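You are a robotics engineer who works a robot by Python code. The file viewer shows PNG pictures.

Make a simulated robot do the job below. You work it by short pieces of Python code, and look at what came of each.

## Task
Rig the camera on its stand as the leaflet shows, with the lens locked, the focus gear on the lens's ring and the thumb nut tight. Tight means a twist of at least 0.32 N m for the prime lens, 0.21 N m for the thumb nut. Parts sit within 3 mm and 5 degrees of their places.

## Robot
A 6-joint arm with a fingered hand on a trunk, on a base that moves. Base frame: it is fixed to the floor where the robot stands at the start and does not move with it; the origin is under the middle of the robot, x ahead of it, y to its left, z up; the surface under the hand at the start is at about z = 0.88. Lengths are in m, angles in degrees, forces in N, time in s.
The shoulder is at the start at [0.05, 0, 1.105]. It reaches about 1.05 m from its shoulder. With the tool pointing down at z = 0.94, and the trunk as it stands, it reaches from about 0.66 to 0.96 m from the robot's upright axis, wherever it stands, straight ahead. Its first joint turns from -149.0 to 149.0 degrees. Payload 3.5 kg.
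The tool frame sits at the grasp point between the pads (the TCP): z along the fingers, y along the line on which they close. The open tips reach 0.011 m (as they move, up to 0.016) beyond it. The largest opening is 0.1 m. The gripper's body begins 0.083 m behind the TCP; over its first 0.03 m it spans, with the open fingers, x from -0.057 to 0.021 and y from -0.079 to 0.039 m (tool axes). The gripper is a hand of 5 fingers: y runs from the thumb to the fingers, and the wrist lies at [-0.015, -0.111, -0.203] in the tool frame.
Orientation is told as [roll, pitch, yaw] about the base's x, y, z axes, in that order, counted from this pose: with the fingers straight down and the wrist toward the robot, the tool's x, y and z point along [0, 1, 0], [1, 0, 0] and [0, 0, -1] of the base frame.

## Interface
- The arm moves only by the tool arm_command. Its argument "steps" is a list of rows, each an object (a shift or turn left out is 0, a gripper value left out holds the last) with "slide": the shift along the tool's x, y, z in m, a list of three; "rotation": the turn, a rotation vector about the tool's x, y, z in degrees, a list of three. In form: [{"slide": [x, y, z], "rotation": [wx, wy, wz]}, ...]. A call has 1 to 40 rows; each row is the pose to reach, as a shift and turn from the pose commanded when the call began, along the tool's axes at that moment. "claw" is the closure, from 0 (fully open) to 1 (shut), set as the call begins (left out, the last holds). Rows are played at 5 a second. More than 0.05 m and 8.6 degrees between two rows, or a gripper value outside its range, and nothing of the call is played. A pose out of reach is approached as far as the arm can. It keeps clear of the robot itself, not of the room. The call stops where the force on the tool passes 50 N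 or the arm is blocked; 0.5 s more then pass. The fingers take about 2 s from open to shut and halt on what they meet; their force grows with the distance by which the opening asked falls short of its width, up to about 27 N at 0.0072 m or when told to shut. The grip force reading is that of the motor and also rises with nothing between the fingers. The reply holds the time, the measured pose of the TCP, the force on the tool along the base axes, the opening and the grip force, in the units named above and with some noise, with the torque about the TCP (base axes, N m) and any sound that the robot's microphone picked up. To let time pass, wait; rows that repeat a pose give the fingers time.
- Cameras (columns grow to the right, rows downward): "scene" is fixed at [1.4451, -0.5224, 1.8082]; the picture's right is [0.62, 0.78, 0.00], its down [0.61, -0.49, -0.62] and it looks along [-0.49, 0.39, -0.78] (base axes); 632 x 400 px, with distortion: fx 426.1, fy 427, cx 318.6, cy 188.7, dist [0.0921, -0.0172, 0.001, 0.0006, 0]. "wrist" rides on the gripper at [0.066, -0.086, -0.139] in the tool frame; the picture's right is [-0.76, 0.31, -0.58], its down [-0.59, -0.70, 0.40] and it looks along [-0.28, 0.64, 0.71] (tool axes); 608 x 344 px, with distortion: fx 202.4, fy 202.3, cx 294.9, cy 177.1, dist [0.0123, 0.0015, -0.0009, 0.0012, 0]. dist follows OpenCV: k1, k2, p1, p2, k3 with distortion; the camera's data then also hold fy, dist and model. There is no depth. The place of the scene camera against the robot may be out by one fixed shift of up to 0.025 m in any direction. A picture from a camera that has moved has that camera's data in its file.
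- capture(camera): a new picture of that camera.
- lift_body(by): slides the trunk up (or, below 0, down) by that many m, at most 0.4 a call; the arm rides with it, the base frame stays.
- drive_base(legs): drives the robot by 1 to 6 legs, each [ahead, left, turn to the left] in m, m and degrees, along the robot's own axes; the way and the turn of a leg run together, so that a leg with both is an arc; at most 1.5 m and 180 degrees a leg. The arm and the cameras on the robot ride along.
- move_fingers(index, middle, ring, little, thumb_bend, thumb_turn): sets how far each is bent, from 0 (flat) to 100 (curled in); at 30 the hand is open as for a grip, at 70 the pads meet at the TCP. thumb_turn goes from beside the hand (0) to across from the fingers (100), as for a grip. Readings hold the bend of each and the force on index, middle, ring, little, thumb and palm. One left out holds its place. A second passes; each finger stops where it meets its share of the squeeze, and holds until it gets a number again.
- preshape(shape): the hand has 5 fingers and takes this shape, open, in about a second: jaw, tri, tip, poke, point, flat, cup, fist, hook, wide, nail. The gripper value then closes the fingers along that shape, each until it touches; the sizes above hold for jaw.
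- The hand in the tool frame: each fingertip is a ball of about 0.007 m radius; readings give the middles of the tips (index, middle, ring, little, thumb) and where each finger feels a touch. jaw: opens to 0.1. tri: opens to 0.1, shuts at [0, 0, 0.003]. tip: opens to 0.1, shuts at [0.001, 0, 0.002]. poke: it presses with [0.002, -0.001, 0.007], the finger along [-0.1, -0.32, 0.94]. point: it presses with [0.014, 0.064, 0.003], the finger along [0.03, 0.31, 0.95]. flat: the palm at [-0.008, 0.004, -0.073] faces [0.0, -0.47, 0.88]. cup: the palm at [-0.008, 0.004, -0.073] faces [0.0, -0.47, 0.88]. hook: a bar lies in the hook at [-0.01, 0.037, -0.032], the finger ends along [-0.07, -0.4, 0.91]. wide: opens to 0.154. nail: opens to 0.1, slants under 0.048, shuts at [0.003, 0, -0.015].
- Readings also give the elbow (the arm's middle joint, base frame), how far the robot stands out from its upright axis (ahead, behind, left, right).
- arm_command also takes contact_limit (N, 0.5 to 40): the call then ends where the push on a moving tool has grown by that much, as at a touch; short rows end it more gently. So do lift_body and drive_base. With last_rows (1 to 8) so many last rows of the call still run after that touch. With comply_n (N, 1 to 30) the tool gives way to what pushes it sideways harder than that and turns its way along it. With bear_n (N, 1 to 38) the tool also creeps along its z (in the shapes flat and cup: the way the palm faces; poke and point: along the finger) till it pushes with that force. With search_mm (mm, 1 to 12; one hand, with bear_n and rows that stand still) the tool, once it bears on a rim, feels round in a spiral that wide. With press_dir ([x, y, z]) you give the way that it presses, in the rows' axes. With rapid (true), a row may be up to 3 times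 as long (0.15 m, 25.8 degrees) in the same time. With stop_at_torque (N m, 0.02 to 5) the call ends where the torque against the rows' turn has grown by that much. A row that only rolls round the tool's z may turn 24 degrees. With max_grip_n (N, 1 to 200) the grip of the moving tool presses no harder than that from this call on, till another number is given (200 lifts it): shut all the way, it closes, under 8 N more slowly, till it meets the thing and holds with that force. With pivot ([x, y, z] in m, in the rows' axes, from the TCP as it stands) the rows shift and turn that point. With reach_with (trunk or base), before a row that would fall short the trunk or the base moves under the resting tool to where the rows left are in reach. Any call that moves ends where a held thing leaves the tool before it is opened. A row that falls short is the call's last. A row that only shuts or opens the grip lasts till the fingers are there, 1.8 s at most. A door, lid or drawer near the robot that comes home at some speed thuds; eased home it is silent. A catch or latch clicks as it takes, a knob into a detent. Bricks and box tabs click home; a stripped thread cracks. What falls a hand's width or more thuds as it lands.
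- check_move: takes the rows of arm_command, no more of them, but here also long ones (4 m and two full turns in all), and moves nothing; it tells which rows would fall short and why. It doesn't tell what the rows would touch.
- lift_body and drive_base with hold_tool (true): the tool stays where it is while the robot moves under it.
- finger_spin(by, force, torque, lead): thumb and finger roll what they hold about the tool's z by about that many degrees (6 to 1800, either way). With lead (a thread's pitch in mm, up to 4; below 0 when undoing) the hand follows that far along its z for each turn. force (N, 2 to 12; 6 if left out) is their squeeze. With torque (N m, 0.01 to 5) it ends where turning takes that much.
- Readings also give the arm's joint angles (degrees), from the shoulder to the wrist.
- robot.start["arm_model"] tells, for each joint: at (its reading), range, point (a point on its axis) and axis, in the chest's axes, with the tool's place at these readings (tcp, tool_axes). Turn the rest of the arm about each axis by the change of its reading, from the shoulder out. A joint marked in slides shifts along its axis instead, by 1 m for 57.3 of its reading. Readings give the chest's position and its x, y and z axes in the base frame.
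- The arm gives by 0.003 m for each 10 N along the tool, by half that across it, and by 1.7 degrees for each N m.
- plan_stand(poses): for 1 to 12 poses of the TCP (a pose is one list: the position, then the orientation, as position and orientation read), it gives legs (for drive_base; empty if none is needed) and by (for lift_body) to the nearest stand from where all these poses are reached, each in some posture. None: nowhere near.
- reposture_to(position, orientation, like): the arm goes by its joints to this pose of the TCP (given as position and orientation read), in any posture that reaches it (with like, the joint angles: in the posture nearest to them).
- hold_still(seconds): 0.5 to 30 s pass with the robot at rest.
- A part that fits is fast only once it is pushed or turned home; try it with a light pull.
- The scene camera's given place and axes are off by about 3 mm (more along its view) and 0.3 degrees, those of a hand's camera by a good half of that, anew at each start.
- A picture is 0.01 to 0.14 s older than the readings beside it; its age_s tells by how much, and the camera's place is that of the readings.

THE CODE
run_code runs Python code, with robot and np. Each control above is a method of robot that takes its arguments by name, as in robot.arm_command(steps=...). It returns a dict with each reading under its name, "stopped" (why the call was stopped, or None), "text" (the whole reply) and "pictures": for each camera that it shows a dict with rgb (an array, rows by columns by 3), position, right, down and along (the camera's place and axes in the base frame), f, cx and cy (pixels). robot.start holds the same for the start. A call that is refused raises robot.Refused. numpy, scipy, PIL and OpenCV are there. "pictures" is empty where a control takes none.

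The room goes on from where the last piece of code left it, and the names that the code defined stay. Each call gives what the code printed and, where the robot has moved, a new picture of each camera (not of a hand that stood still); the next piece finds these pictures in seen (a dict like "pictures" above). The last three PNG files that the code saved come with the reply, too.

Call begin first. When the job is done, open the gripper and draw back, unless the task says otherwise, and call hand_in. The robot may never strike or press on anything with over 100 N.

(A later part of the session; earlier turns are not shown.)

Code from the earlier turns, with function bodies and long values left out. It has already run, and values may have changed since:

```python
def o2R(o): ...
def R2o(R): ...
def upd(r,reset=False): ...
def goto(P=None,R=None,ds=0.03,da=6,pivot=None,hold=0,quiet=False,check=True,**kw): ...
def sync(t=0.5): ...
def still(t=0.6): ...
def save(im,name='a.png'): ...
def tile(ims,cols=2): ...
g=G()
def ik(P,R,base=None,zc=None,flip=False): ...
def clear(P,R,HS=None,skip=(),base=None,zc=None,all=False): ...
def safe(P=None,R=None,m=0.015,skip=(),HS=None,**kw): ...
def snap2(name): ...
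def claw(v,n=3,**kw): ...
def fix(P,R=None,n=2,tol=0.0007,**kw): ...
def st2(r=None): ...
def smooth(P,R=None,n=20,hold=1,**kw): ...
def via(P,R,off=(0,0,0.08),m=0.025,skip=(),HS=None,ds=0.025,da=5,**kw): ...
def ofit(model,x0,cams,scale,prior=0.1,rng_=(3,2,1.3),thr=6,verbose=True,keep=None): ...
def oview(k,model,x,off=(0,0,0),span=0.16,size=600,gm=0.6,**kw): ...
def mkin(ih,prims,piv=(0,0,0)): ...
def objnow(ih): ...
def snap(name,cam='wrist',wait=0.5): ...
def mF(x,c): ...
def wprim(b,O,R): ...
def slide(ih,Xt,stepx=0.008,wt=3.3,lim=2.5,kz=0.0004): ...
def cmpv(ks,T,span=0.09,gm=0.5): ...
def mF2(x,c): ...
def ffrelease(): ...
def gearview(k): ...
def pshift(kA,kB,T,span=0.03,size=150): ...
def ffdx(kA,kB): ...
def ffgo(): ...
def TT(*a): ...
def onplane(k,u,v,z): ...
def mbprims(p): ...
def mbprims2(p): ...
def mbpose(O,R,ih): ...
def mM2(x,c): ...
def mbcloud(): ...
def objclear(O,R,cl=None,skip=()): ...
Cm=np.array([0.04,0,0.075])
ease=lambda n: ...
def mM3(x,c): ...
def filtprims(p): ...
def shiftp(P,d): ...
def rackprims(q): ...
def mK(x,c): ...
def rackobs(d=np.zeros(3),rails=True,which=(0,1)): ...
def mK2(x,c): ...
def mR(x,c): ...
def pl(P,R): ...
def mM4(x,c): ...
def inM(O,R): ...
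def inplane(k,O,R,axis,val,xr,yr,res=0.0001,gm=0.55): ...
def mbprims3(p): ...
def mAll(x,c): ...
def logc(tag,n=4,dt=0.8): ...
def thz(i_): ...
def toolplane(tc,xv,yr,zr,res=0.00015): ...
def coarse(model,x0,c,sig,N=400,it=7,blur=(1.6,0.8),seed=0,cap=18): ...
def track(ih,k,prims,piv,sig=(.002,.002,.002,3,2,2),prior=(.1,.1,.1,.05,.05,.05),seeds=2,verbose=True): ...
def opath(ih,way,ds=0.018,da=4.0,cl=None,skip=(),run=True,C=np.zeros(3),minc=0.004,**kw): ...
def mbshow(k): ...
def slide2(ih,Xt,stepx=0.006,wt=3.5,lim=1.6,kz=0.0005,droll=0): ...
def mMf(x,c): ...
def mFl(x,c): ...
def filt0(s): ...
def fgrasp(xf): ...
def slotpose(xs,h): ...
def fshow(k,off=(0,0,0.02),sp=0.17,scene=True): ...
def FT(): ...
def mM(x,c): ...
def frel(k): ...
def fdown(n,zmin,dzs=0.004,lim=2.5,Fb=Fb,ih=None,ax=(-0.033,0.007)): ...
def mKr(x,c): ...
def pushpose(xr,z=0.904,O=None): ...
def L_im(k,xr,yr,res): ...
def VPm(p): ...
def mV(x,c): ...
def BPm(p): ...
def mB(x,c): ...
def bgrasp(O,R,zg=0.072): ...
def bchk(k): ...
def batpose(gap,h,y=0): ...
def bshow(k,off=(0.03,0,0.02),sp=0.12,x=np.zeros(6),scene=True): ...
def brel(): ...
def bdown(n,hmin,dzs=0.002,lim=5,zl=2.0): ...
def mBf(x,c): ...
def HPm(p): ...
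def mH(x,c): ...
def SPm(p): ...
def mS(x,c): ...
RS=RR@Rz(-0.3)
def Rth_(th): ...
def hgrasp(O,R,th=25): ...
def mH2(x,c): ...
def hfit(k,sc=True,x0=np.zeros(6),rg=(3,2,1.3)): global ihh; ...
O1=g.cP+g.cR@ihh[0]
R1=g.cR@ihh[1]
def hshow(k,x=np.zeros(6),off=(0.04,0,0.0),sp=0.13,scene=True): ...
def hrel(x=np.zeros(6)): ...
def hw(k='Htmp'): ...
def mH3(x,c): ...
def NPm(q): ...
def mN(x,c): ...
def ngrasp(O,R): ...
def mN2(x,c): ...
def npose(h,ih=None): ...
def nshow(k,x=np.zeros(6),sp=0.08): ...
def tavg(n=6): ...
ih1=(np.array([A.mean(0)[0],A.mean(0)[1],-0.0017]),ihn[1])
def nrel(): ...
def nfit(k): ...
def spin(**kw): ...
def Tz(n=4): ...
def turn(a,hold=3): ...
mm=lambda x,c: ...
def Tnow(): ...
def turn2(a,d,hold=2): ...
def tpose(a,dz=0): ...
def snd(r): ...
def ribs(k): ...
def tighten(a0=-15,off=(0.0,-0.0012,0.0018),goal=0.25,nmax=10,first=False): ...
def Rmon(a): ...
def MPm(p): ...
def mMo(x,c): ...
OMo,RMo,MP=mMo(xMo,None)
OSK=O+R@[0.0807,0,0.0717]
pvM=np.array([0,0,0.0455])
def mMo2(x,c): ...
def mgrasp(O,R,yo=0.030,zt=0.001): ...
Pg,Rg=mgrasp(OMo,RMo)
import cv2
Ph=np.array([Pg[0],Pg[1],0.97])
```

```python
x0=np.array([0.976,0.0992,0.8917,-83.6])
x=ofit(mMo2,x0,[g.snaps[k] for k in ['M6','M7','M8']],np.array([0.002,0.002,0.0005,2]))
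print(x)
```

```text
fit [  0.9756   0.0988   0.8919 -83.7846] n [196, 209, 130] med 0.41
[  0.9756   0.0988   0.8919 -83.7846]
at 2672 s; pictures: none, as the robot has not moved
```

```python
xM3=x.copy()
ims=[oview(k,mMo2,xM3,off=(-0.045,0,0),span=0.2) for k in ['M6','M7','M8']]
save(tile(ims,3),'a.png')
OMo=xM3[:3].copy(); RMo=Rmon(xM3[3]); print(RMo)
print(mgrasp(OMo,RMo,yo=0.030,zt=0.001))
print(mgrasp(OSK,RS,yo=0.030,zt=0.001))
for k in ['hsock','hgrip','hpost','hbase','nutf','batt','mon']: print(k,g.obs[k])
```

```text
[[ 0.      0.1083 -0.9941]
 [ 0.     -0.9941 -0.1083]
 [-1.      0.     -0.    ]]
(array([0.9344, 0.0641, 0.8929]), array([[-0.1083,  0.9941,  0.    ],
       [ 0.9941,  0.1083,  0.    ],
       [ 0.    ,  0.    , -1.    ]]))
(array([ 1.1326, -0.1634,  1.2251]), array([[-0.9942,  0.    ,  0.108 ],
       [-0.108 ,  0.    , -0.9942],
       [ 0.    , -1.    ,  0.    ]]))
hsock {'c': array([ 1.1027, -0.1673,  1.173 ]), 'h': array([0.01  , 0.01  , 0.0065]), 'R': array([[ 0.108 ,  0.9942,  0.    ],
       [-0.9942,  0.108 ,  0.    ],
       [ 0.    ,  0.    ,  1.    ]]), 'edges': True}
hgrip {'c': array([ 1.105 , -0.1877,  1.157 ]), 'h': array([0.0485, 0.011 , 0.0105]), 'R': array([[ 0.108 ,  0.9942,  0.    ],
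       [-0.9942,  0.108 ,  0.    ],
       [ 0.    ,  0.    ,  1.    ]]), 'edges': True}
hpost {'c': array([ 1.1009, -0.1499,  1.1275]), 'h': array([0.0105, 0.01  , 0.02  ]), 'R': array([[ 0.108 ,  0.9942,  0.    ],
       [-0.9942,  0.108 ,  0.    ],
       [ 0.    ,  0.    ,  1.    ]]), 'edges': True}
hbase {'c': array([ 1.0983, -0.1261,  1.1122]), 'h': array([0.0505, 0.011 , 0.0047]), 'R': array([[ 0.108 ,  0.9942,  0.    ],
       [-0.9942,  0.108 ,  0.    ],
       [ 0.    ,  0.    ,  1.    ]]), 'edges': True}
nutf {'c': array([ 1.094 , -0.0869,  1.1264]), 'h': array([0.015, 0.015, 0.006]), 'R': array([[1., 0., 0.],
       [0., 1., 0.],
       [0., 0., 1.]])}
batt {'c': array([ 1.0873, -0.0259,  1.0577]), 'h': array([0.0271, 0.029 , 0.0477]), 'R': array([[ 0.1063,  0.9943,  0.    ],
       [-0.9943,  0.1063,  0.    ],
       [ 0.    ,  0.    ,  1.    ]]), 'edges': True}
mon {'c': array([0.945, 0.075, 0.892]), 'h': array([0.065, 0.068, 0.013]), 'R': array([[1., 0., 0.],
       [0., 1., 0.],
       [0., 0., 1.]])}
at 2672 s; pictures: a.png
```

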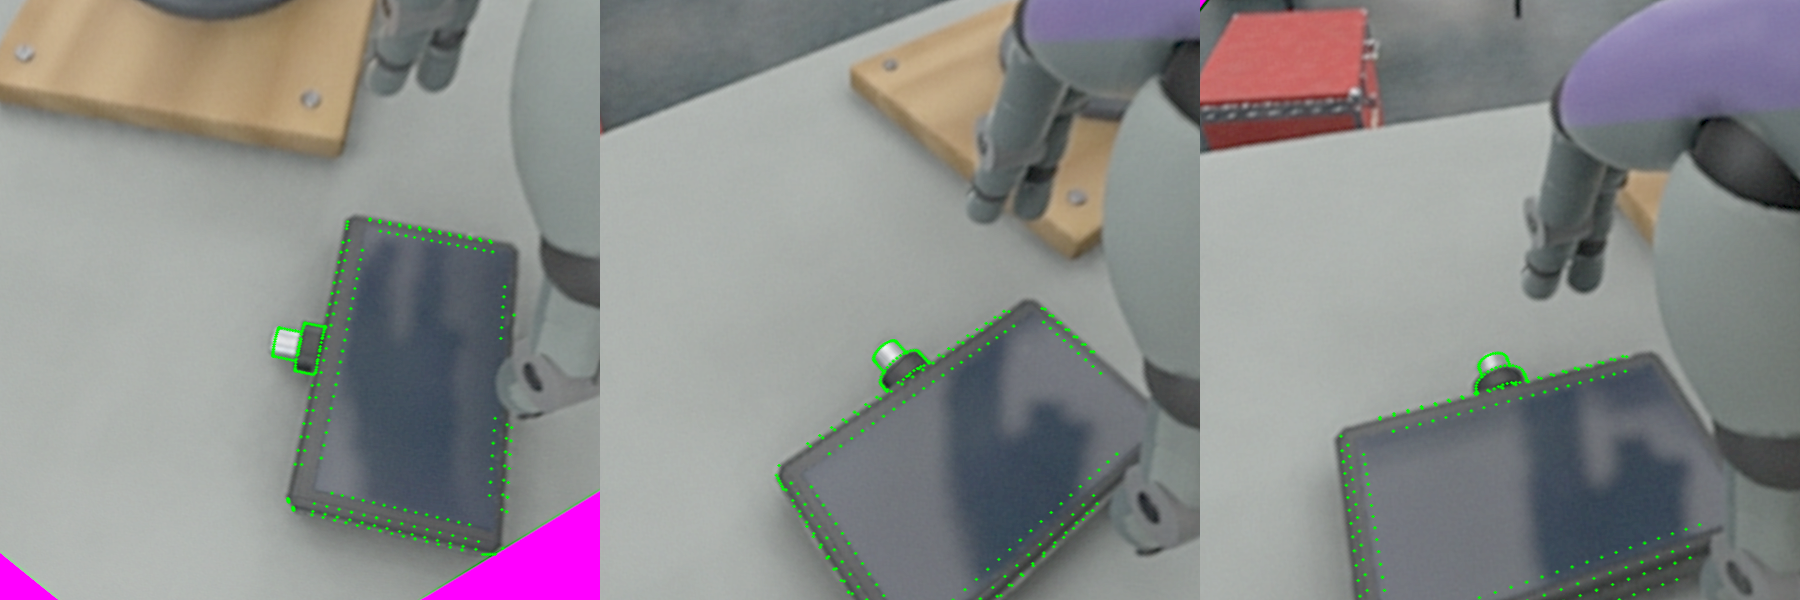

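```python
for v in [0.26,0.32,0.10]:
    claw(v,n=5)
    print(v,g.r['gripper_width'],g.r['fingertips'])
```

```text
0.26 0.074 [[0.0085, 0.0435, 0.0033], [-0.0091, 0.0438, 0.0047], [-0.0231, -0.0171, -0.0413], [-0.0332, -0.0166, -0.0492], [-0.0002, -0.0451, 0.0034]]
0.32 0.0682 [[0.0093, 0.0413, 0.0039], [-0.0085, 0.0408, 0.0036], [-0.0238, -0.0167, -0.041], [-0.0339, -0.0147, -0.049], [0.0006, -0.0423, 0.0025]]
0.1 0.0909 [[0.0093, 0.0509, 0.001], [-0.0091, 0.0524, 0.0047], [-0.0238, -0.0167, -0.041], [-0.0339, -0.0147, -0.049], [0.0005, -0.0533, 0.0033]]
at 2677 s; pictures: scene, wrist
```

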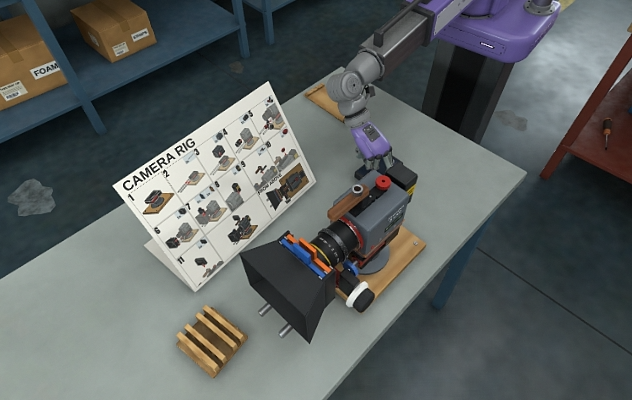

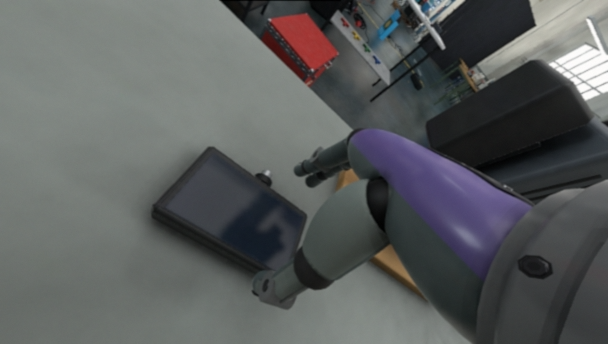

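```python
Pg,Rg=mgrasp(OMo,RMo,yo=0.030,zt=0.0025)
Pg=Pg+Rg[:,1]*0.0008
print(Pg)
sync()
fix(Pg+[0,0,0.025],Rg)
F0=still(1.0)
r=smooth(Pg,Rg,n=8,hold=2,contact_limit=4)
fix(Pg,Rg,contact_limit=4)
snap2('M9')
st2()
print(g.r['fingertips'],g.r['finger forces'])
save(tile([oview('M9',mMo2,xM3,off=(-0.045,0,0),span=0.2)],1),'a.png')
```

```text
[0.9352 0.0642 0.8944]
2683.6 [0.9363 0.0655 0.8945] [-0.24, -0.1, 0.2] [-0.02, 0.02, 0.01] [0.0, 0.1, 0.0, 0.0, 0.0, 0.1] []
[[0.0093, 0.0509, 0.001], [-0.0091, 0.0524, 0.0047], [-0.0238, -0.0167, -0.041], [-0.0339, -0.0147, -0.049], [0.0005, -0.0533, 0.0033]] [0.0, 0.1, 0.0, 0.0, 0.0, 0.1]
at 2684 s; pictures: scene, wrist, a.png
```

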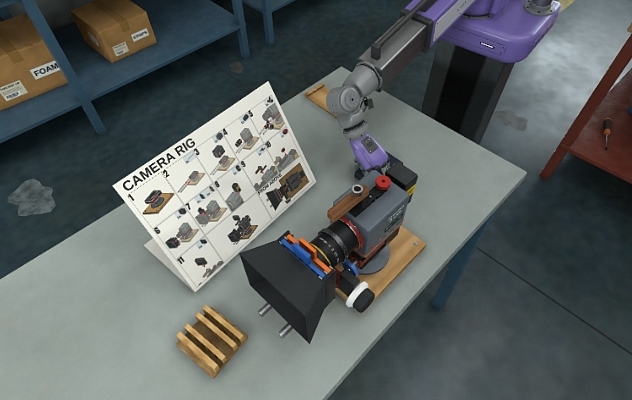

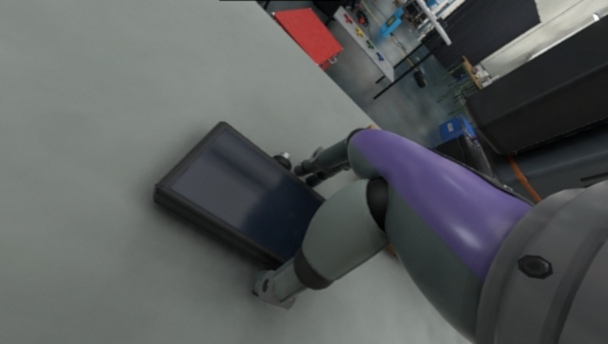

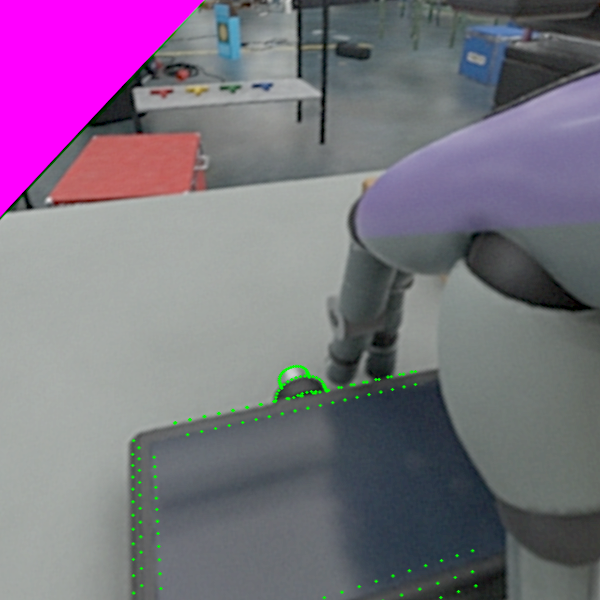

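```python
r=goto(g.cP+np.array([-0.001,-0.0018,0]),g.cR,hold=3,quiet=True)
st2()
F0=still(1.0); print(F0)
claw(0.22,n=4)
st2()
r=claw(1.0,n=10,max_grip_n=15)
st2()
print(g.r['text'])
snap2('M10')
```

```text
2684.5 [0.9358 0.0637 0.8955] [-0.14, -0.34, 0.13] [0.01, -0.02, -0.02] [0.1, 0.1, 0.0, 0.0, 0.0, 0.0] []
{'stopped': None, 'text': 't: 2685.5\nposition: [0.9358, 0.0637, 0.8955]\norientation: [0.3, 0.3, 6.2]\ncontact_force: [0.9, -0.7, 0.8]\nmean force: [-0.02, -0.23, 0.39]\ntorque: [-0.01, -0.01, -0.01]\ngripper_width: 0.0909\nfinger_force: 0.1\nshape: tri\nbend: [34.0, 34.0, 94.0, 96.0, 34.0, 98.0]\nfinger forces: [0.0, 0.1, 0.0, 0.0, 0.0, 0.0]\nfingertips: [[0.0093, 0.0509, 0.001], [-0.0091, 0.0524, 0.0047], [-0.0238, -0.0167, -0.041], [-0.0339, -0.0147, -0.049], [0.0005, -0.0533, 0.0033]]\njoint angles: [3.6, 81.0, 0.0, 9.9, 37.1, -80.6, -92.1]\nelbow: [0.8088, 0.1338, 1.1156]\ntrunk travel left (down, up): [-0.696, 0.014]\nrobot x, y, heading: [0.6988, 0.7208, -76.5]\nstands out: [0.759, 0.334, 0.319, 0.31]\nchest position: [0.7034, 0.7188, 1.2006]\nchest axes: [[0.2368, -0.9716, -0.0009], [0.9716, 0.2368, -0.0006], [0.0008, -0.0007, 1.0]]', 't': 2685.5, 'position': [0.9358, 0.0637, 0.8955], 'orientation': [0.3, 0.3, 6.2], 'contact_force': [0.9, -0.7, 0.8], 'mean force': [-0.02, -0.23, 0.39], 'torque': [-0.01, -0.01, -0.01], 'gripper_width': 0.0909, 'finger_force': 0.1, 'shape': 'tri', 'bend': [34.0, 34.0, 94.0, 96.0, 34.0, 98.0], 'finger forces': [0.0, 0.1, 0.0, 0.0, 0.0, 0.0], 'fingertips': [[0.0093, 0.0509, 0.001], [-0.0091, 0.0524, 0.0047], [-0.0238, -0.0167, -0.041], [-0.0339, -0.0147, -0.049], [0.0005, -0.0533, 0.0033]], 'joint angles': [3.6, 81.0, 0.0, 9.9, 37.1, -80.6, -92.1], 'elbow': [0.8088, 0.1338, 1.1156], 'trunk travel left (down, up)': [-0.696,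 0.014], 'robot x, y, heading': [0.6988, 0.7208, -76.5], 'stands out': [0.759, 0.334, 0.319, 0.31], 'chest position': [0.7034, 0.7188, 1.2006], 'chest axes': [[0.2368, -0.9716, -0.0009], [0.9716, 0.2368, -0.0006], [0.0008, -0.0007, 1.0]], 'pictures': {}}
2687.2 [0.9359 0.0637 0.8956] [-0.2, -0.08, 0.15] [0.0, 0.01, -0.01] [2.2, 0.3, 0.0, 0.0, 2.4, 0.0] [-0.0102, None, None, None, 0.0029]
2689.6 [0.936  0.0638 0.8959] [0.6, 0.15, 0.83] [0.02, 0.02, -0.04] [11.8, 6.1, 0.0, 0.0, 16.8, 0.0] [-0.0088, 0.0038, None, None, 0.0024]
t: 2689.6
position: [0.936, 0.0638, 0.8959]
orientation: [0.3, 0.4, 6.2]
contact_force: [0.3, -0.9, 0.6]
mean force: [0.6, 0.15, 0.83]
torque: [0.02, 0.02, -0.04]
gripper_width: 0.0707
finger_force: 14.8
shape: tri
bend: [40.0, 43.0, 100.0, 100.0, 41.0, 99.0]
finger forces: [11.8, 6.1, 0.0, 0.0, 16.8, 0.0]
fingertips: [[0.0077, 0.0438, 0.0032], [-0.0093, 0.0418, 0.0044], [-0.0239, -0.0192, -0.0549], [-0.0323, -0.0169, -0.0616], [0.0004, -0.044, 0.0026]]
touch: [[0.0085, 0.0356, -0.0088], [-0.0091, 0.0359, 0.0038], -, -, [0.0006, -0.0398, 0.0024]]
joint angles: [3.6, 81.1, 0.0, 9.9, 37.1, -80.6, -92.0]
elbow: [0.8088, 0.1338, 1.1156]
joints allow a turn about the tool's z of: [220.0, -70.0]
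trunk travel left (down, up): [-0.696, 0.014]
robot x, y, heading: [0.6988, 0.7208, -76.5]
stands out: [0.759, 0.334, 0.319, 0.31]
chest position: [0.7035, 0.7189, 1.2006]
chest axes: [[0.2368, -0.9716, -0.0009], [0.9716, 0.2368, -0.0007], [0.0009, -0.0007, 1.0]]
at 2690 s; pictures: scene, wrist
```

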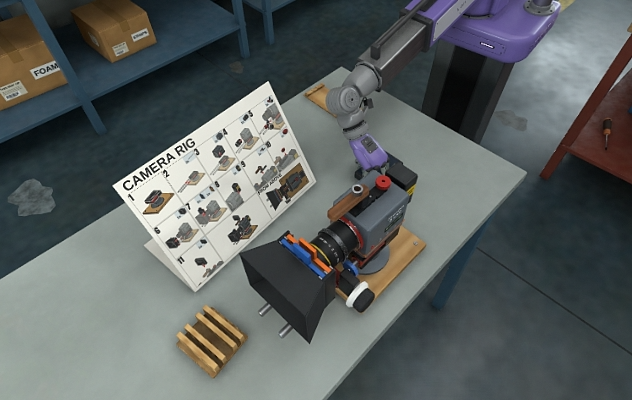

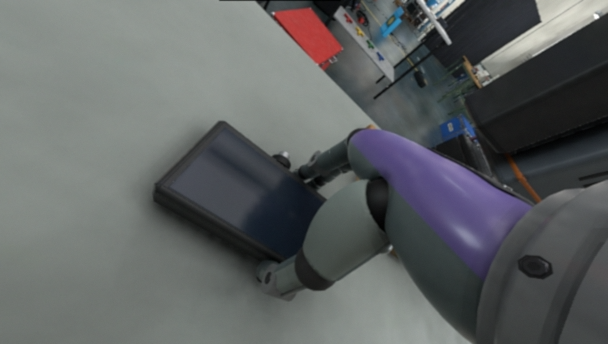

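```python
ih0=(g.R.T@(OMo-g.P), g.R.T@RMo)
for i in range(5):
    r=goto(g.cP+np.array([0,0,0.002]),g.cR,hold=3,quiet=True)
    st2()
snap2('M11')
print(g.r['fingertips'],g.r['touch'])
def monfit(keys,ih,scale=None):
    mdl=mkin(ih,MP,pvM)
    x=ofit(mdl,np.zeros(6),[g.snaps[k] for k in keys],np.array([0.002,0.002,0.002,2,2,2]) if scale is None else scale)
    return mdl,x
mdl,x=monfit(['M11'],ih0)
save(tile([cv2.resize(g.snaps['M10']['rgb'][80:330,120:380],None,fx=3,fy=3,interpolation=cv2.INTER_CUBIC),cv2.resize(g.snaps['M11']['rgb'][80:330,120:380],None,fx=3,fy=3,interpolation=cv2.INTER_CUBIC)],2),'a.png')
```

```text
2691.8 [0.9337 0.0636 0.8967] [0.08, 0.12, -1.09] [-0.02, 0.03, 0.0] [10.5, 5.8, 0.1, 0.0, 16.7, 0.0] [-0.0096, 0.0041, None, None, 0.0029]
2692.7 [0.9349 0.0623 0.8979] [-0.21, 0.12, -1.15] [0.0, 0.03, -0.02] [9.9, 6.1, 0.0, 0.1, 16.5, 0.0] [-0.0094, 0.0039, None, None, 0.0026]
2693.6 [0.934  0.0614 0.8999] [-0.12, 0.23, -1.32] [-0.01, 0.02, 0.02] [9.3, 6.2, 0.1, 0.0, 16.5, 0.0] [-0.0092, 0.0037, None, None, 0.0032]
2694.5 [0.9351 0.0624 0.9026] [-0.25, 0.03, -1.7] [-0.01, -0.01, 0.02] [8.9, 6.4, 0.0, 0.0, 16.3, 0.0] [-0.007, 0.0032, None, None, 0.0034]
2695.4 [0.9335 0.0628 0.903 ] [-0.02, -0.11, -1.41] [-0.07, 0.01, -0.05] [7.5, 7.2, 0.0, 0.0, 15.3, 0.0] [-0.0083, 0.0041, None, None, 0.0036]
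[[0.0082, 0.0433, 0.0033], [-0.0093, 0.0428, 0.0042], [-0.0239, -0.0192, -0.0549], [-0.0323, -0.0169, -0.0616], [-0.0014, -0.0441, 0.0034]] [[0.009, 0.0363, -0.0081], [-0.0093, 0.0366, 0.004], None, None, [-0.0011, -0.0391, 0.003]]
fit [ 0.0031 -0.0002 -0.0022  1.5444 -2.0377  6.5376] n [119] med 0.29
at 2696 s; pictures: scene, wrist, a.png
```

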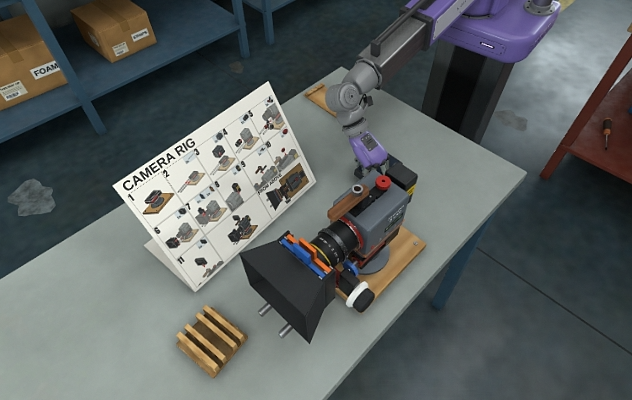

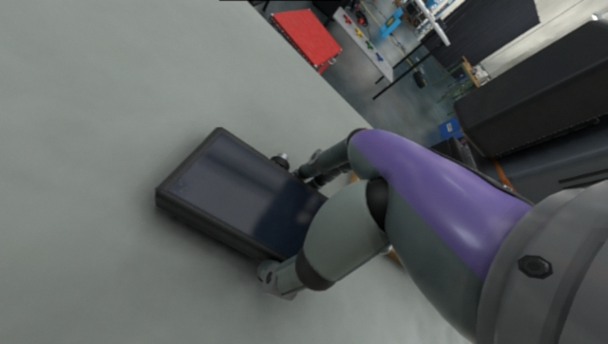

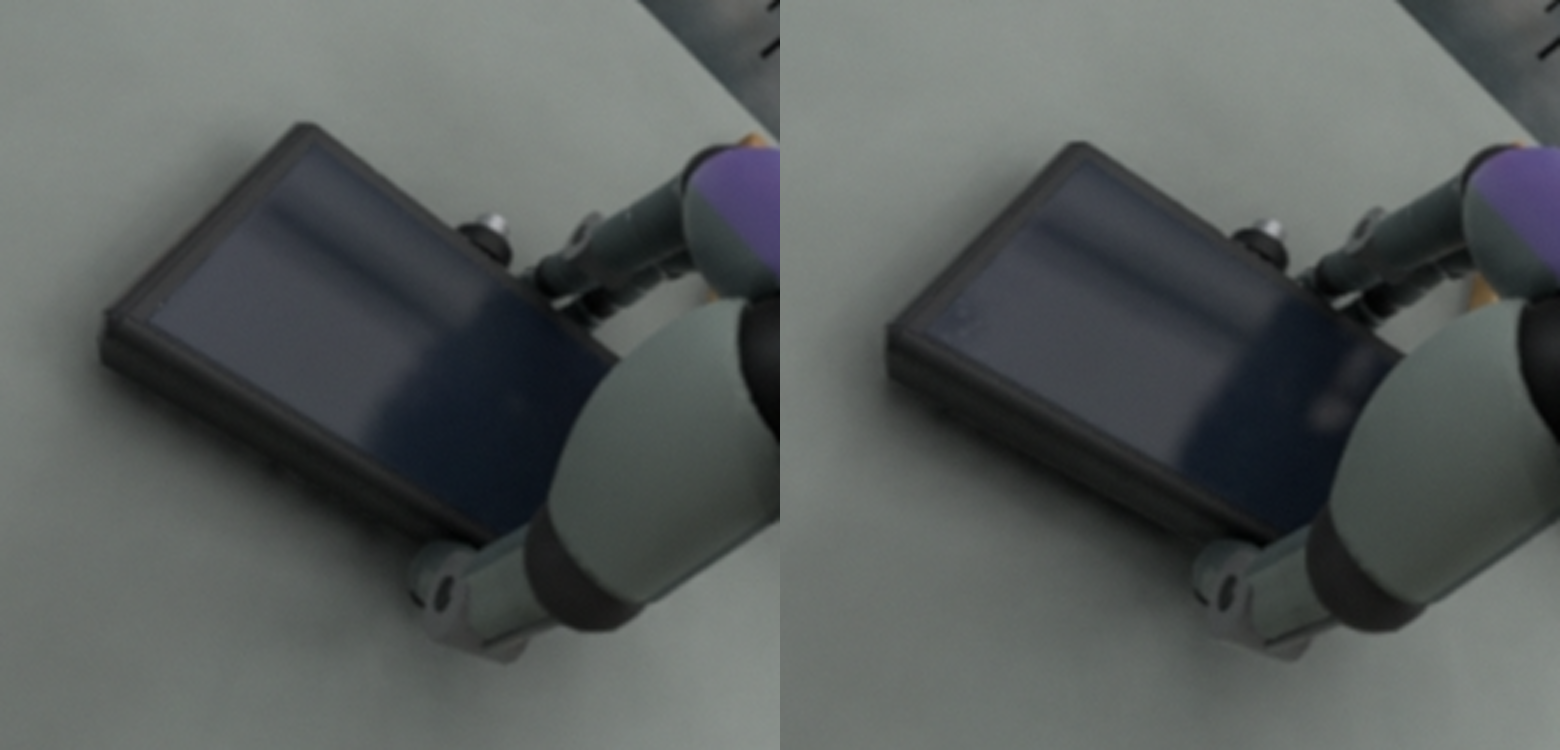

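```python
from scipy.spatial.transform import Rotation as Rot
ZT=0.8807
def rotv(a,deg): return Rot.from_rotvec(np.array(a,float)/np.linalg.norm(a)*np.radians(deg)).as_matrix()
def sagih(ih,s,c=np.array([0,0,0.003])):
    Q=rotv([0,1,0],-s)   # tool +x toward +z
    return (Q@(ih[0]-c)+c, Q@ih[1])
mcor=np.array([[sx*a,sy*b,z] for sx in(-1,1) for sy in(-1,1) for (a,b) in [(0.0112,0.0586),(0.0088,0.061),(0.0105,0.0603)] for z in (0.0107,0.0806)])
def mlow(O,R): return (O+mcor@R.T)[:,2].min()
for s in [0,3,4,5,6,7]:
    ih=sagih(ih0,s); O,R=objnow(ih); print(s,round(mlow(O,R)-ZT,4))
ih1=sagih(ih0,4.7)
O1,R1=objnow(ih1)
Cm=np.array([0.0088,-0.0586,0.0456]); Cw=O1+R1@Cm
ax=RMo[:,2].copy()
def pivpose(th,ih=ih1,dz=0):
    R=rotv(ax,th)@RMo; O=Cw-R@Cm; O[2]+=ZT-mlow(O,R)+dz
    return O,R
print('sign',(rotv(ax,10)@RMo[:,1])[2])
for th in [5,15,30,45,60,70,80]:
    O,R=pivpose(th); P,Rt=mbpose(O,R,ih1); q=ik(P,Rt)
    print(th,np.round(P,4),np.round(R2o(Rt),1),np.round(q[0],1),q[1],clear(P,Rt,skip=('mon',)))
```

```text
Traceback (most recent call last):
  File "code386", line 10, in <module>
    ih=sagih(ih0,s); O,R=objnow(ih); print(s,round(mlow(O,R)-ZT,4))
                                                   ~~~~^^^^^
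  File "code386", line 8, in mlow
    def mlow(O,R): return (O+mcor@R.T)[:,2].min()
                           ~^~~~~~~~~
ValueError: operands could not be broadcast together with shapes (3,) (24,)
at 2696 s; pictures: none, as the robot has not moved
```

```python
o=objnow(ih0); print(o)
def onow(ih): return g.P+g.R@ih[0], g.R@ih[1]
def tpose(O,R,ih):
    Rt=R@ih[1].T; return O-Rt@ih[0],Rt
for s in [0,3,4,5,6,7]:
    ih=sagih(ih0,s); O,R=onow(ih); print(s,round(mlow(O,R)-ZT,4))
ih1=sagih(ih0,4.7)
O1,R1=onow(ih1)
Cm=np.array([0.0088,-0.0586,0.0456]); Cw=O1+R1@Cm
ax=RMo[:,2].copy()
def pivpose(th,ih=ih1,dz=0):
    R=rotv(ax,th)@RMo; O=Cw-R@Cm; O[2]+=ZT-mlow(O,R)+dz
    return O,R
print('sign',(rotv(ax,10)@RMo[:,1])[2])
for th in [5,15,30,45,60,70,80]:
    O,R=pivpose(th); P,Rt=tpose(O,R,ih1); q=ik(P,Rt)
    print(th,np.round(P,4),np.round(R2o(Rt),1),np.round(q[0],1),q[1],clear(P,Rt,skip=('mon',)))
```

```text
(array([-0.2289, -0.0985,  0.8998]), array([ 69.6   ,  69.0912, -69.3814]))
0 0.0077
3 0.0031
4 0.0016
5 0.0
6 -0.0015
7 -0.003
sign 0.17364817766693036
5 [0.9344 0.063  0.9034] [-0.   0.4  6.1] [  3.1  81.8   0.   10.   37.1 -80.9 -91.5] True (0.01088696844959406, 'table')
15 [0.9339 0.0678 0.9183] [-10.    0.4   6. ] [  2.8  82.6   0.    7.6  37.6 -73.3 -96.9] True (0.02531191013454718, 'table')
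30 [0.9326 0.0797 0.9386] [-25.    0.3   6. ] [   2.3   82.5    0.     3.9   40.1  -61.2 -106.5] True (0.04387016544329895, 'table')
45 [0.9308 0.0964 0.9552] [-40.    0.2   5.9] [   1.6   80.6    0.     0.4   46.7  -48.3 -120. ] True (0.059177414241514716, 'table')
60 [0.9286 0.1168 0.9667] [-55.    0.2   5.8] [   0.8   76.     0.    -2.6   62.4  -35.9 -142.8] False (0.0699543371182926, 'table')
70 [0.9269 0.1317 0.9712] [-65.    0.1   5.8] [   0.3   71.4    0.    -4.2   82.4  -30.5 -167.7] False (0.06680164557967785, 'table')
80 [0.9252 0.1473 0.9732] [-75.    0.    5.8] [ -0.3  65.8   0.   -5.1 108.1 -30.9 161.5] False (0.042669974092367884, 'table')
at 2696 s; pictures: none, as the robot has not moved
```

```python
from scipy.spatial.transform import Slerp
def slerpR(Ra,Rb,t): return Slerp([0,1],Rot.from_matrix([Ra,Rb]))(t).as_matrix()
def fullway(thL=65):
    way=[]
    for th in [5,15,25,35,45,55,thL]:
        O,R=pivpose(th); way.append(tpose(O,R,ih1))
    O,R=pivpose(thL); P0,R0=tpose(O,R,ih1)
    way.append((P0+[0,0,0.03],R0))
    for t in np.linspace(0.1,1,10):
        Rm=slerpR(R,RS,t); Rt=Rm@ih1[1].T
        way.append((P0+[0,0,0.03+0.12*t],Rt))
    return way
way=fullway()
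for base in [(0.68,0.84,-76.5),(0.72,0.85,-76.5),(0.64,0.82,-72)]:
  for zc in [1.2,1.1]:
    print(base,zc)
    for i,(P,Rt) in enumerate(way):
        if i in (0,2,4,5,6,7,9,11,13,15,17):
            q=ik(P,Rt,base=base,zc=zc); gx=-(Rt@ih1[1])[2,0]
            print('  ',i,np.round(q[0],0),q[1],round(gx,2),np.round(clear(P,Rt,skip=('mon',),base=base,zc=zc)[0],3))
```

```text
(0.68, 0.84, -76.5) 1.2
   0 [  3.  83.   0.  17.  37. -82. -91.] True 1.0 0.011
   2 [   3.   84.    0.   12.   39.  -67. -102.] True 0.91 0.038
   4 [   2.   82.    0.    7.   46.  -50. -119.] True 0.71 0.059
   5 [   2.   80.    0.    5.   54.  -42. -131.] True 0.57 0.067
   6 [   2.   78.    0.    3.   66.  -35. -149.] True 0.42 0.072
   7 [   2.   81.    0.    3.   62.  -36. -144.] True 0.42 0.102
   9 [  -2.   85.    0.    3.   40.  -37. -139.] True 0.35 0.114
   11 [  -5.   89.    0.    3.   20.  -39. -136.] True 0.26 0.127
   13 [  -8.   91.    0.    3.    2.  -42. -136.] True 0.17 0.14
   15 [ -12.   93.    0.    3.  -15.  -45. -138.] True 0.08 0.155
   17 [ -14.   93.    0.    3.  -30.  -47. -142.] True -0.0 0.162
(0.68, 0.84, -76.5) 1.1
   0 [  3.  90.   0.  16.  37. -88. -86.] True 1.0 0.011
   2 [  3.  92.   0.  12.  37. -73. -97.] True 0.91 0.038
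   4 [   2.   92.    0.    7.   41.  -57. -111.] True 0.71 0.059
   5 [   2.   91.    0.    5.   46.  -48. -120.] True 0.57 0.067
   6 [   2.   88.    0.    2.   54.  -40. -133.] True 0.42 0.072
   7 [   2.   92.    0.    2.   51.  -42. -129.] True 0.42 0.102
   9 [  -2.   96.    0.    3.   33.  -46. -129.] True 0.35 0.114
   11 [  -5.  100.    0.    3.   16.  -50. -131.] True 0.26 0.127
   13 [  -8.  102.    0.    3.    1.  -53. -135.] True 0.17 0.14
   15 [ -12.  103.    0.    4.  -13.  -55. -141.] True 0.08 0.155
   17 [ -14.  104.    0.    4.  -26.  -56. -148.] True -0.0 0.162
(0.72, 0.85, -76.5) 1.2
   0 [  6.  83.   0.  17.  37. -84. -93.] True 1.0 0.011
   2 [   6.   84.    0.   12.   39.  -69. -105.] True 0.91 0.038
   4 [   6.   82.    0.    7.   47.  -53. -122.] True 0.71 0.059
   5 [   6.   80.    0.    5.   55.  -45. -134.] True 0.57 0.067
   6 [   6.   78.    0.    3.   68.  -39. -151.] True 0.42 0.072
   7 [   6.   81.    0.    3.   64.  -40. -147.] True 0.42 0.102
   9 [   3.   85.    0.    3.   44.  -40. -144.] True 0.35 0.114
   11 [  -0.   89.    0.    2.   25.  -41. -142.] True 0.26 0.127
   13 [  -4.   91.    0.    2.    7.  -43. -142.] True 0.17 0.14
   15 [  -7.   93.    0.    2.  -10.  -44. -144.] True 0.08 0.155
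   17 [ -10.   93.    0.    2.  -26.  -45. -148.] True -0.0 0.162
(0.72, 0.85, -76.5) 1.1
   0 [  6.  90.   0.  17.  37. -90. -89.] True 1.0 0.011
   2 [   6.   92.    0.   12.   38.  -75. -100.] True 0.91 0.038
   4 [   6.   92.    0.    7.   43.  -60. -114.] True 0.71 0.059
   5 [   6.   91.    0.    5.   48.  -52. -124.] True 0.57 0.067
   6 [   6.   88.    0.    3.   57.  -44. -137.] True 0.42 0.072
   7 [   6.   92.    0.    3.   54.  -46. -133.] True 0.42 0.102
   9 [   3.   96.    0.    3.   37.  -48. -134.] True 0.35 0.114
   11 [  -0.  100.    0.    3.   21.  -51. -136.] True 0.26 0.127
   13 [  -4.  102.    0.    3.    6.  -53. -141.] True 0.17 0.14
   15 [  -7.  104.    0.    3.   -8.  -55. -146.] True 0.08 0.155
   17 [ -10.  104.    0.    3.  -22.  -55. -153.] True -0.0 0.162
(0.64, 0.82, -72) 1.2
   0 [  5.  83.   0.  16.  37. -80. -89.] True 1.0 0.011
   2 [   4.   84.    0.   11.   38.  -64. -100.] True 0.91 0.038
   4 [   3.   82.    0.    7.   44.  -47. -115.] True 0.71 0.059
   5 [   2.   80.    0.    4.   51.  -38. -127.] True 0.57 0.067
   6 [   2.   77.    0.    3.   65.  -31. -146.] True 0.42 0.072
   7 [   2.   80.    0.    2.   60.  -32. -140.] True 0.42 0.102
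   9 [  -1.   85.    0.    2.   36.  -34. -133.] True 0.35 0.114
   11 [  -5.   89.    0.    2.   15.  -38. -129.] True 0.26 0.127
   13 [  -8.   91.    0.    2.   -3.  -42. -129.] True 0.17 0.14
   15 [ -12.   93.    0.    3.  -19.  -46. -132.] True 0.08 0.155
   17 [ -14.   93.    0.    3.  -33.  -49. -137.] True -0.0 0.162
(0.64, 0.82, -72) 1.1
   0 [  5.  90.   0.  16.  36. -86. -84.] True 1.0 0.011
   2 [  4.  92.   0.  11.  36. -71. -94.] True 0.91 0.038
   4 [   3.   92.    0.    6.   39.  -54. -107.] True 0.71 0.059
   5 [   2.   91.    0.    4.   43.  -46. -116.] True 0.57 0.067
   6 [   2.   88.    0.    2.   51.  -37. -129.] True 0.42 0.072
   7 [   2.   92.    0.    2.   48.  -39. -125.] True 0.42 0.102
   9 [  -1.   96.    0.    2.   29.  -44. -123.] True 0.35 0.114
   11 [  -5.  100.    0.    3.   12.  -49. -125.] True 0.26 0.127
   13 [  -8.  102.    0.    3.   -3.  -53. -130.] True 0.17 0.14
   15 [ -12.  103.    0.    4.  -16.  -56. -136.] True 0.08 0.155
   17 [ -14.  104.    0.    4.  -29.  -58. -144.] True -0.0 0.162
at 2696 s; pictures: none, as the robot has not moved
```

```python
for i in range(5):
    r=goto(g.cP+np.array([0,0,-0.0019]),g.cR,hold=3,quiet=True)
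    st2()
claw(0.10,n=6)
st2()
smooth(g.cP+np.array([0,0,0.045]),g.cR,n=10,hold=2)
st2()
r=robot.drive_base(legs=[[-0.12,0,0]],hold_tool=True); upd(r,True)
print(r['stopped'],r['robot x, y, heading'],r['joint angles'],r['position'],r['orientation'])
sync()
snap2('M12')
```

```text
2696.8 [0.9334 0.063  0.9022] [0.12, 0.38, -1.72] [-0.02, -0.04, 0.01] [7.6, 6.6, 0.0, 0.0, 14.3, 0.0] [-0.0078, 0.0032, None, None, 0.0038]
2697.7 [0.9337 0.0649 0.8993] [0.06, -0.23, -1.2] [0.0, -0.04, -0.03] [8.1, 6.6, 0.0, 0.0, 14.4, 0.0] [-0.0081, 0.004, None, None, 0.0027]
2698.8 [0.9345 0.0633 0.8991] [-0.29, 0.12, -1.33] [0.04, -0.03, 0.0] [8.0, 6.9, 0.0, 0.1, 14.4, 0.1] [-0.0088, 0.004, None, None, 0.0031]
2699.7 [0.9344 0.0627 0.8972] [0.22, 0.03, -1.14] [0.04, -0.01, -0.01] [7.8, 6.6, 0.0, 0.1, 13.8, 0.0] [-0.0085, 0.0043, None, None, 0.0029]
2700.6 [0.9346 0.064  0.8957] [-0.02, -0.01, -0.69] [0.08, -0.06, -0.03] [8.3, 6.5, 0.0, 0.0, 14.0, 0.0] [-0.0086, 0.0039, None, None, 0.0037]
2702.8 [0.9346 0.0641 0.896 ] [0.01, -0.13, 0.21] [-0.01, -0.03, 0.0] [0.1, 0.1, 0.1, 0.1, 0.1, 0.0] []
2705.3 [0.9346 0.0636 0.9406] [0.3, -0.35, -0.02] [-0.01, -0.01, -0.02] [0.0, 0.0, 0.0, 0.1, 0.0, 0.0] []
None [0.6725, 0.8395, -76.4] [3.1, 85.8, 0.0, 16.5, 37.0, -84.0, -88.9] [0.9333, 0.066, 0.9405] [0.2, 0.1, 6.2]
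at 2709 s; pictures: scene, wrist
```

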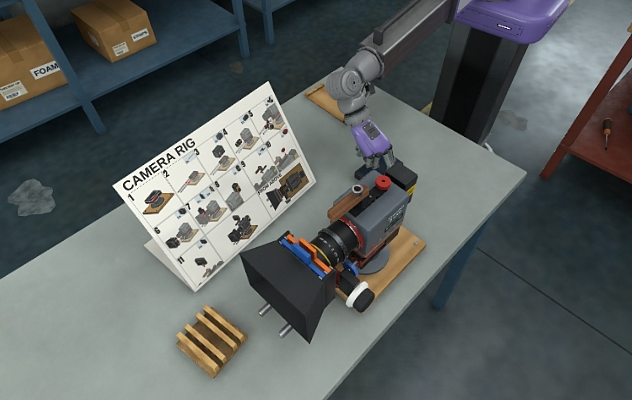

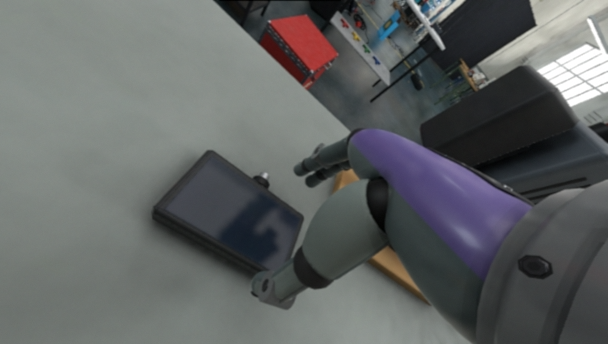

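```python
def mMo3(x,c): return mMo2(np.array([x[0],x[1],0.8919,x[2]]),c)
x=ofit(mMo3,np.array([xM3[0],xM3[1],xM3[3]]),[g.snaps['M12']],np.array([0.002,0.002,2]))
x=ofit(mMo2,np.array([x[0],x[1],0.8919,x[2]]),[g.snaps['M12']],np.array([0.002,0.002,0.0005,2]))
xM4=x.copy(); OMo=xM4[:3].copy(); RMo=Rmon(xM4[3])
Pg,Rg=mgrasp(OMo,RMo,yo=0.030,zt=0.003); Pg=Pg+Rg[:,1]*0.0003
ih0=(Rg.T@(OMo-Pg),Rg.T@RMo)
ax=RMo[:,2].copy(); Cw=OMo+RMo@Cm
def sfun(th,smax=12): return min(th,smax*min(1,th/30)**0.5) if th>0 else 0
def fullway(thL=85,smax=12):
    way=[]
    for th in np.arange(5,thL+0.1,5):
        O,R=pivpose(th); way.append(tpose(O,R,sagih(ih0,sfun(th,smax)))+(R,))
    ih=sagih(ih0,smax)
    O,R=pivpose(thL); P0,R0=tpose(O,R,ih)
    way.append((P0+[0,0,0.03],R0,R))
    for t in np.linspace(0.1,1,10):
        Rm=slerpR(R,RS,t); Rt=Rm@ih[1].T
        way.append((P0+[0,0,0.03+0.12*t],Rt,Rm))
    return way
for smax in [12,20]:
  way=fullway(85,smax)
  for zc in [1.2,1.13]:
    print(smax,zc)
    for i,(P,Rt,Rm) in enumerate(way):
        if i in (0,6,10,12,14,15,16,17,19,21,23,25,27):
            q=ik(P,Rt,zc=zc); gx=-Rm[2,0]
            print('  ',i,np.round(q[0],0),q[1],round(gx,2),np.round(clear(P,Rt,skip=('mon',),zc=zc)[0],3))
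```

```text
fit [  0.9749   0.0983 -84.2865] n [166] med 0.25
fit [  0.9741   0.0982   0.8934 -84.0944] n [164] med 0.14
12 1.2
   0 [  3.  83.   0.  17.  37. -82. -91.] True 1.0 0.011
   6 [   2.   84.    0.   11.   39.  -64. -104.] True 0.82 0.051
   10 [   2.   82.    0.    6.   47.  -47. -121.] True 0.57 0.067
   12 [   1.   80.    0.    4.   56.  -39. -135.] True 0.42 0.072
   14 [   1.   76.    0.    2.   72.  -32. -155.] True 0.26 0.073
   15 [   0.   74.    0.    1.   82.  -30. -168.] True 0.17 0.061
   16 [  0.  72.   0.   1.  94. -30. 178.] False 0.09 0.048
   17 [   0.   75.    0.    0.   88.  -30. -176.] False 0.09 0.078
   19 [  -3.   82.    0.    0.   54.  -27. -156.] True 0.07 0.114
   21 [  -7.   87.    0.    0.   20.  -31. -138.] True 0.05 0.125
   23 [ -11.   90.    0.    1.   -4.  -38. -129.] True 0.03 0.139
   25 [ -15.   93.    0.    1.  -22.  -46. -128.] True 0.01 0.155
   27 [ -19.   94.    0.    2.  -37.  -54. -131.] True 0.0 0.176
12 1.13
   0 [  3.  88.   0.  16.  37. -86. -87.] True 1.0 0.011
   6 [   2.   91.    0.   11.   38.  -69. -100.] True 0.82 0.051
   10 [   2.   89.    0.    6.   43.  -52. -115.] True 0.57 0.067
   12 [   1.   87.    0.    3.   50.  -44. -126.] True 0.42 0.072
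   14 [   1.   84.    0.    1.   61.  -36. -142.] True 0.26 0.073
   15 [   0.   82.    0.    1.   70.  -32. -153.] True 0.17 0.061
   16 [   0.   80.    0.   -0.   80.  -30. -166.] False 0.09 0.048
   17 [   0.   84.    0.   -0.   74.  -31. -160.] False 0.09 0.078
   19 [  -3.   90.    0.   -0.   43.  -33. -143.] False 0.07 0.114
   21 [  -7.   95.    0.    0.   16.  -39. -133.] True 0.05 0.125
   23 [ -11.   99.    0.    1.   -4.  -46. -130.] True 0.03 0.139
   25 [ -15.  101.    0.    2.  -20.  -54. -131.] True 0.01 0.155
   27 [ -19.  101.    0.    3.  -34.  -60. -136.] True 0.0 0.176
20 1.2
   0 [  3.  83.   0.  17.  37. -82. -90.] True 1.0 0.011
   6 [  3.  85.   0.  12.  38. -71. -98.] True 0.82 0.052
   10 [   2.   84.    0.    7.   43.  -54. -112.] True 0.57 0.069
   12 [   1.   82.    0.    5.   49.  -46. -123.] True 0.42 0.073
   14 [   1.   79.    0.    3.   59.  -38. -138.] True 0.26 0.076
   15 [   1.   77.    0.    2.   66.  -34. -148.] True 0.17 0.076
   16 [   0.   75.    0.    1.   76.  -31. -160.] True 0.09 0.069
   17 [   0.   79.    0.    1.   71.  -32. -154.] True 0.09 0.099
   19 [  -4.   85.    0.    1.   38.  -32. -136.] True 0.07 0.115
   21 [  -8.   89.    0.    1.   10.  -38. -123.] True 0.05 0.126
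   23 [ -13.   92.    0.    2.  -11.  -46. -118.] True 0.03 0.141
   25 [ -17.   94.    0.    2.  -28.  -54. -118.] True 0.01 0.157
   27 [ -21.   94.    0.    3.  -43.  -60. -121.] True 0.0 0.177
20 1.13
   0 [  3.  88.   0.  16.  37. -86. -87.] True 1.0 0.011
   6 [  3.  91.   0.  12.  37. -76. -94.] True 0.82 0.052
   10 [   2.   91.    0.    7.   40.  -59. -107.] True 0.57 0.069
   12 [   1.   89.    0.    4.   44.  -51. -116.] True 0.42 0.073
   14 [   1.   87.    0.    2.   51.  -42. -128.] True 0.26 0.076
   15 [   1.   85.    0.    1.   57.  -38. -136.] True 0.17 0.076
   16 [   0.   83.    0.    0.   64.  -34. -146.] True 0.09 0.069
   17 [   0.   87.    0.    0.   60.  -36. -141.] True 0.09 0.099
   19 [  -4.   93.    0.    0.   32.  -39. -128.] True 0.07 0.115
   21 [  -8.   97.    0.    1.    9.  -46. -121.] True 0.05 0.126
   23 [ -13.  100.    0.    2.  -10.  -53. -120.] True 0.03 0.141
   25 [ -17.  101.    0.    3.  -26.  -60. -122.] True 0.01 0.157
   27 [ -21.  101.    0.    4.  -41.  -66. -127.] True 0.0 0.177
at 2709 s; pictures: none, as the robot has not moved
```

```python
r=robot.drive_base(legs=[[-0.018,0,0]],hold_tool=True); upd(r,True)
print(r['stopped'],r['robot x, y, heading'],r['joint angles'],r['position'],r['orientation'])
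sync()
snap('M13')
x=ofit(mMo2,np.array([xM4[0],xM4[1],0.8919,xM4[3]]),[g.snaps['M12'],g.snaps['M13']],np.array([0.002,0.002,0.0001,2]),prior=1.0)
xM4=np.array([x[0],x[1],0.8919,x[3]]); OMo=xM4[:3].copy(); RMo=Rmon(xM4[3])
Pg,Rg=mgrasp(OMo,RMo,yo=0.0305,zt=0.003); Pg=Pg+Rg[:,1]*0.0003
print(Pg)
smooth(Pg+[0,0,0.02],Rg,n=8,hold=2)
fix(Pg+[0,0,0.02],Rg)
r=smooth(g.cP-[0,0,0.02],g.cR,n=8,hold=2,contact_limit=4)
st2()
snap2('M14')
x=ofit(mMo2,xM4,[g.snaps['M14']],np.array([0.002,0.002,0.0001,2]),prior=1.0)
print('tcp in monitor',Rmon(x[3]).T@(g.P-x[:3]))
```

```text
None [0.667, 0.8572, -76.4] [3.1, 85.9, 0.0, 17.5, 37.0, -84.1, -88.8] [0.9331, 0.0657, 0.9408] [0.2, 0.1, 6.2]
fit [  0.9745   0.0983   0.8926 -84.1829] n [168, 159] med 0.21
[0.9334 0.0634 0.8949]
2717.0 [0.9336 0.0633 0.8964] [0.42, 0.0, -0.07] [0.0, 0.01, 0.0] [0.1, 0.0, 0.0, 0.0, 0.1, 0.1] []
fit [  0.9749   0.0984   0.8919 -84.0862] n [157] med 0.18
tcp in monitor [-0.0037  0.0306  0.0442]
at 2718 s; pictures: scene, wrist
```

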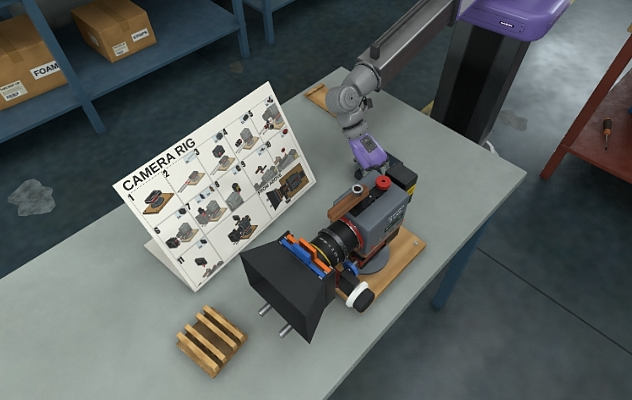

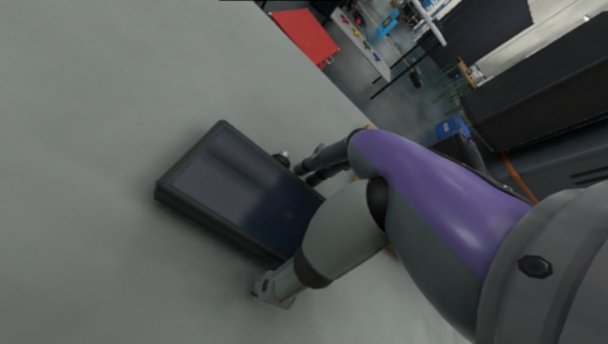

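```python
xM4=np.array([x[0],x[1],0.8919,x[3]]); OMo=xM4[:3].copy(); RMo=Rmon(xM4[3])
claw(0.22,n=4)
r=claw(1.0,n=10,max_grip_n=15)
st2(); print(g.r['fingertips'],g.r['touch'])
ih0=(g.R.T@(OMo-g.P), g.R.T@RMo)
ax=RMo[:,2].copy(); Cw=OMo+RMo@Cm
P00,R00=g.P.copy(),g.R.copy(); cP00,cR00=g.cP.copy(),g.cR.copy()
def sfun(th,smax=15): return min(th,smax*min(1,th/60)**0.5) if th>0 else 0
def rows_to(poses,hold=2):
    rows=[]
    for P,R in poses:
        rows.append({'slide':(g.cR.T@(P-g.cP)).tolist(),'rotation':np.degrees(Rot.from_matrix(g.cR.T@R).as_rotvec()).tolist()})
    return rows+[rows[-1]]*hold
def play(poses,hold=2,**kw):
    rows=rows_to(poses,hold)
    c=robot.check_move(steps=rows)
    if 'short' in c['text'] and 'none' not in c['text'].lower() and '[]' not in c['text']: print(c['text'])
    r=robot.arm_command(steps=rows,**kw); upd(r)
    if r['stopped'] is None: g.cP,g.cR=poses[-1][0].copy(),poses[-1][1].copy()
    else: print('STOP',r['stopped'])
    return r
def pvt(th):
    O,R=pivpose(th); P,Rt=tpose(O,R,sagih(ih0,sfun(th)))
    return P+(cP00-P00), Rt@R00.T@cR00
print(pvt(0.001)[0]-g.cP)
print(robot.check_move(steps=rows_to([pvt(t) for t in np.arange(5,80.1,5)],0))['text'])
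```

```text
2721.8 [0.9336 0.0632 0.8964] [0.24, 0.0, 0.43] [0.0, 0.03, -0.01] [9.8, 6.6, 0.1, 0.0, 16.4, 0.1] [-0.0076, 0.0043, None, None, 0.0029]
[[0.0089, 0.0411, 0.0038], [-0.0091, 0.0403, 0.0042], [-0.0226, -0.0186, -0.0544], [-0.0317, -0.0165, -0.0619], [0.0002, -0.0438, 0.0032]] [[0.0088, 0.0364, -0.0076], [-0.009, 0.0372, 0.0043], None, None, [-0.0005, -0.0403, 0.0029]]
[-0.  0.  0.]
every row is in reach
fingertips at the last pose, as now bent (base frame): [[0.966, 0.155, 0.964], [0.966, 0.146, 0.98], [0.901, 0.187, 1.016], [0.903, 0.191, 1.028], [0.881, 0.143, 0.972]]
at 2722 s; pictures: scene, wrist
```

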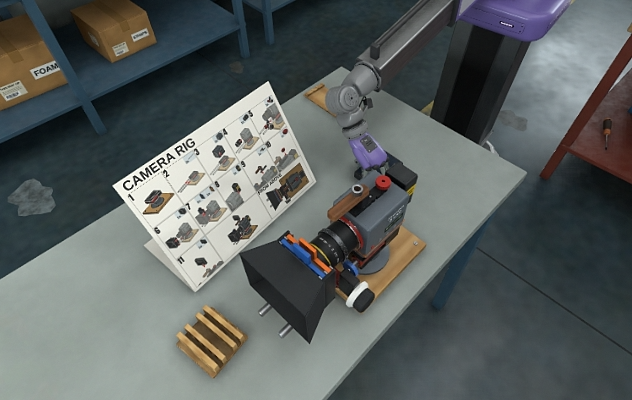

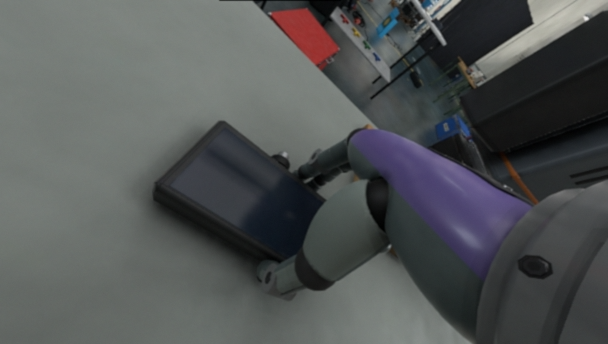

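```python
play([pvt(t) for t in np.arange(1.5,15.1,1.5)],hold=3); st2()
play([pvt(t) for t in np.arange(17,35.1,2)],hold=3); st2()
print(g.r['fingertips'],g.r['touch'])
snap2('M15')
ihx=sagih(ih0,sfun(35))
mdl,x=monfit(['M15'],ihx)
save(tile([oview('M15',mdl,x,span=0.2)],1),'a.png')
```

```text
2724.5 [0.9328 0.0681 0.9181] [-0.27, 0.23, -1.49] [-0.07, 0.0, 0.02] [8.9, 7.2, 0.0, 0.0, 16.4, 0.0] [-0.0075, 0.0044, None, None, 0.0029]
2727.2 [0.9299 0.0869 0.9432] [-0.37, 0.16, -1.82] [-0.05, -0.02, -0.01] [9.0, 7.0, 0.0, 0.0, 16.2, 0.1] [-0.0071, 0.0037, None, None, 0.0027]
[[0.0089, 0.0411, 0.0038], [-0.0091, 0.0403, 0.0042], [-0.0228, -0.02, -0.0551], [-0.0313, -0.0168, -0.0628], [0.0002, -0.0438, 0.0032]] [[0.0092, 0.0378, -0.0071], [-0.0089, 0.0366, 0.0037], None, None, [0.0001, -0.0394, 0.0027]]
fit [-0.0041 -0.0006  0.0007  1.5833  0.4855 -1.8161] n [129] med 0.18
at 2728 s; pictures: scene, wrist, a.png
```

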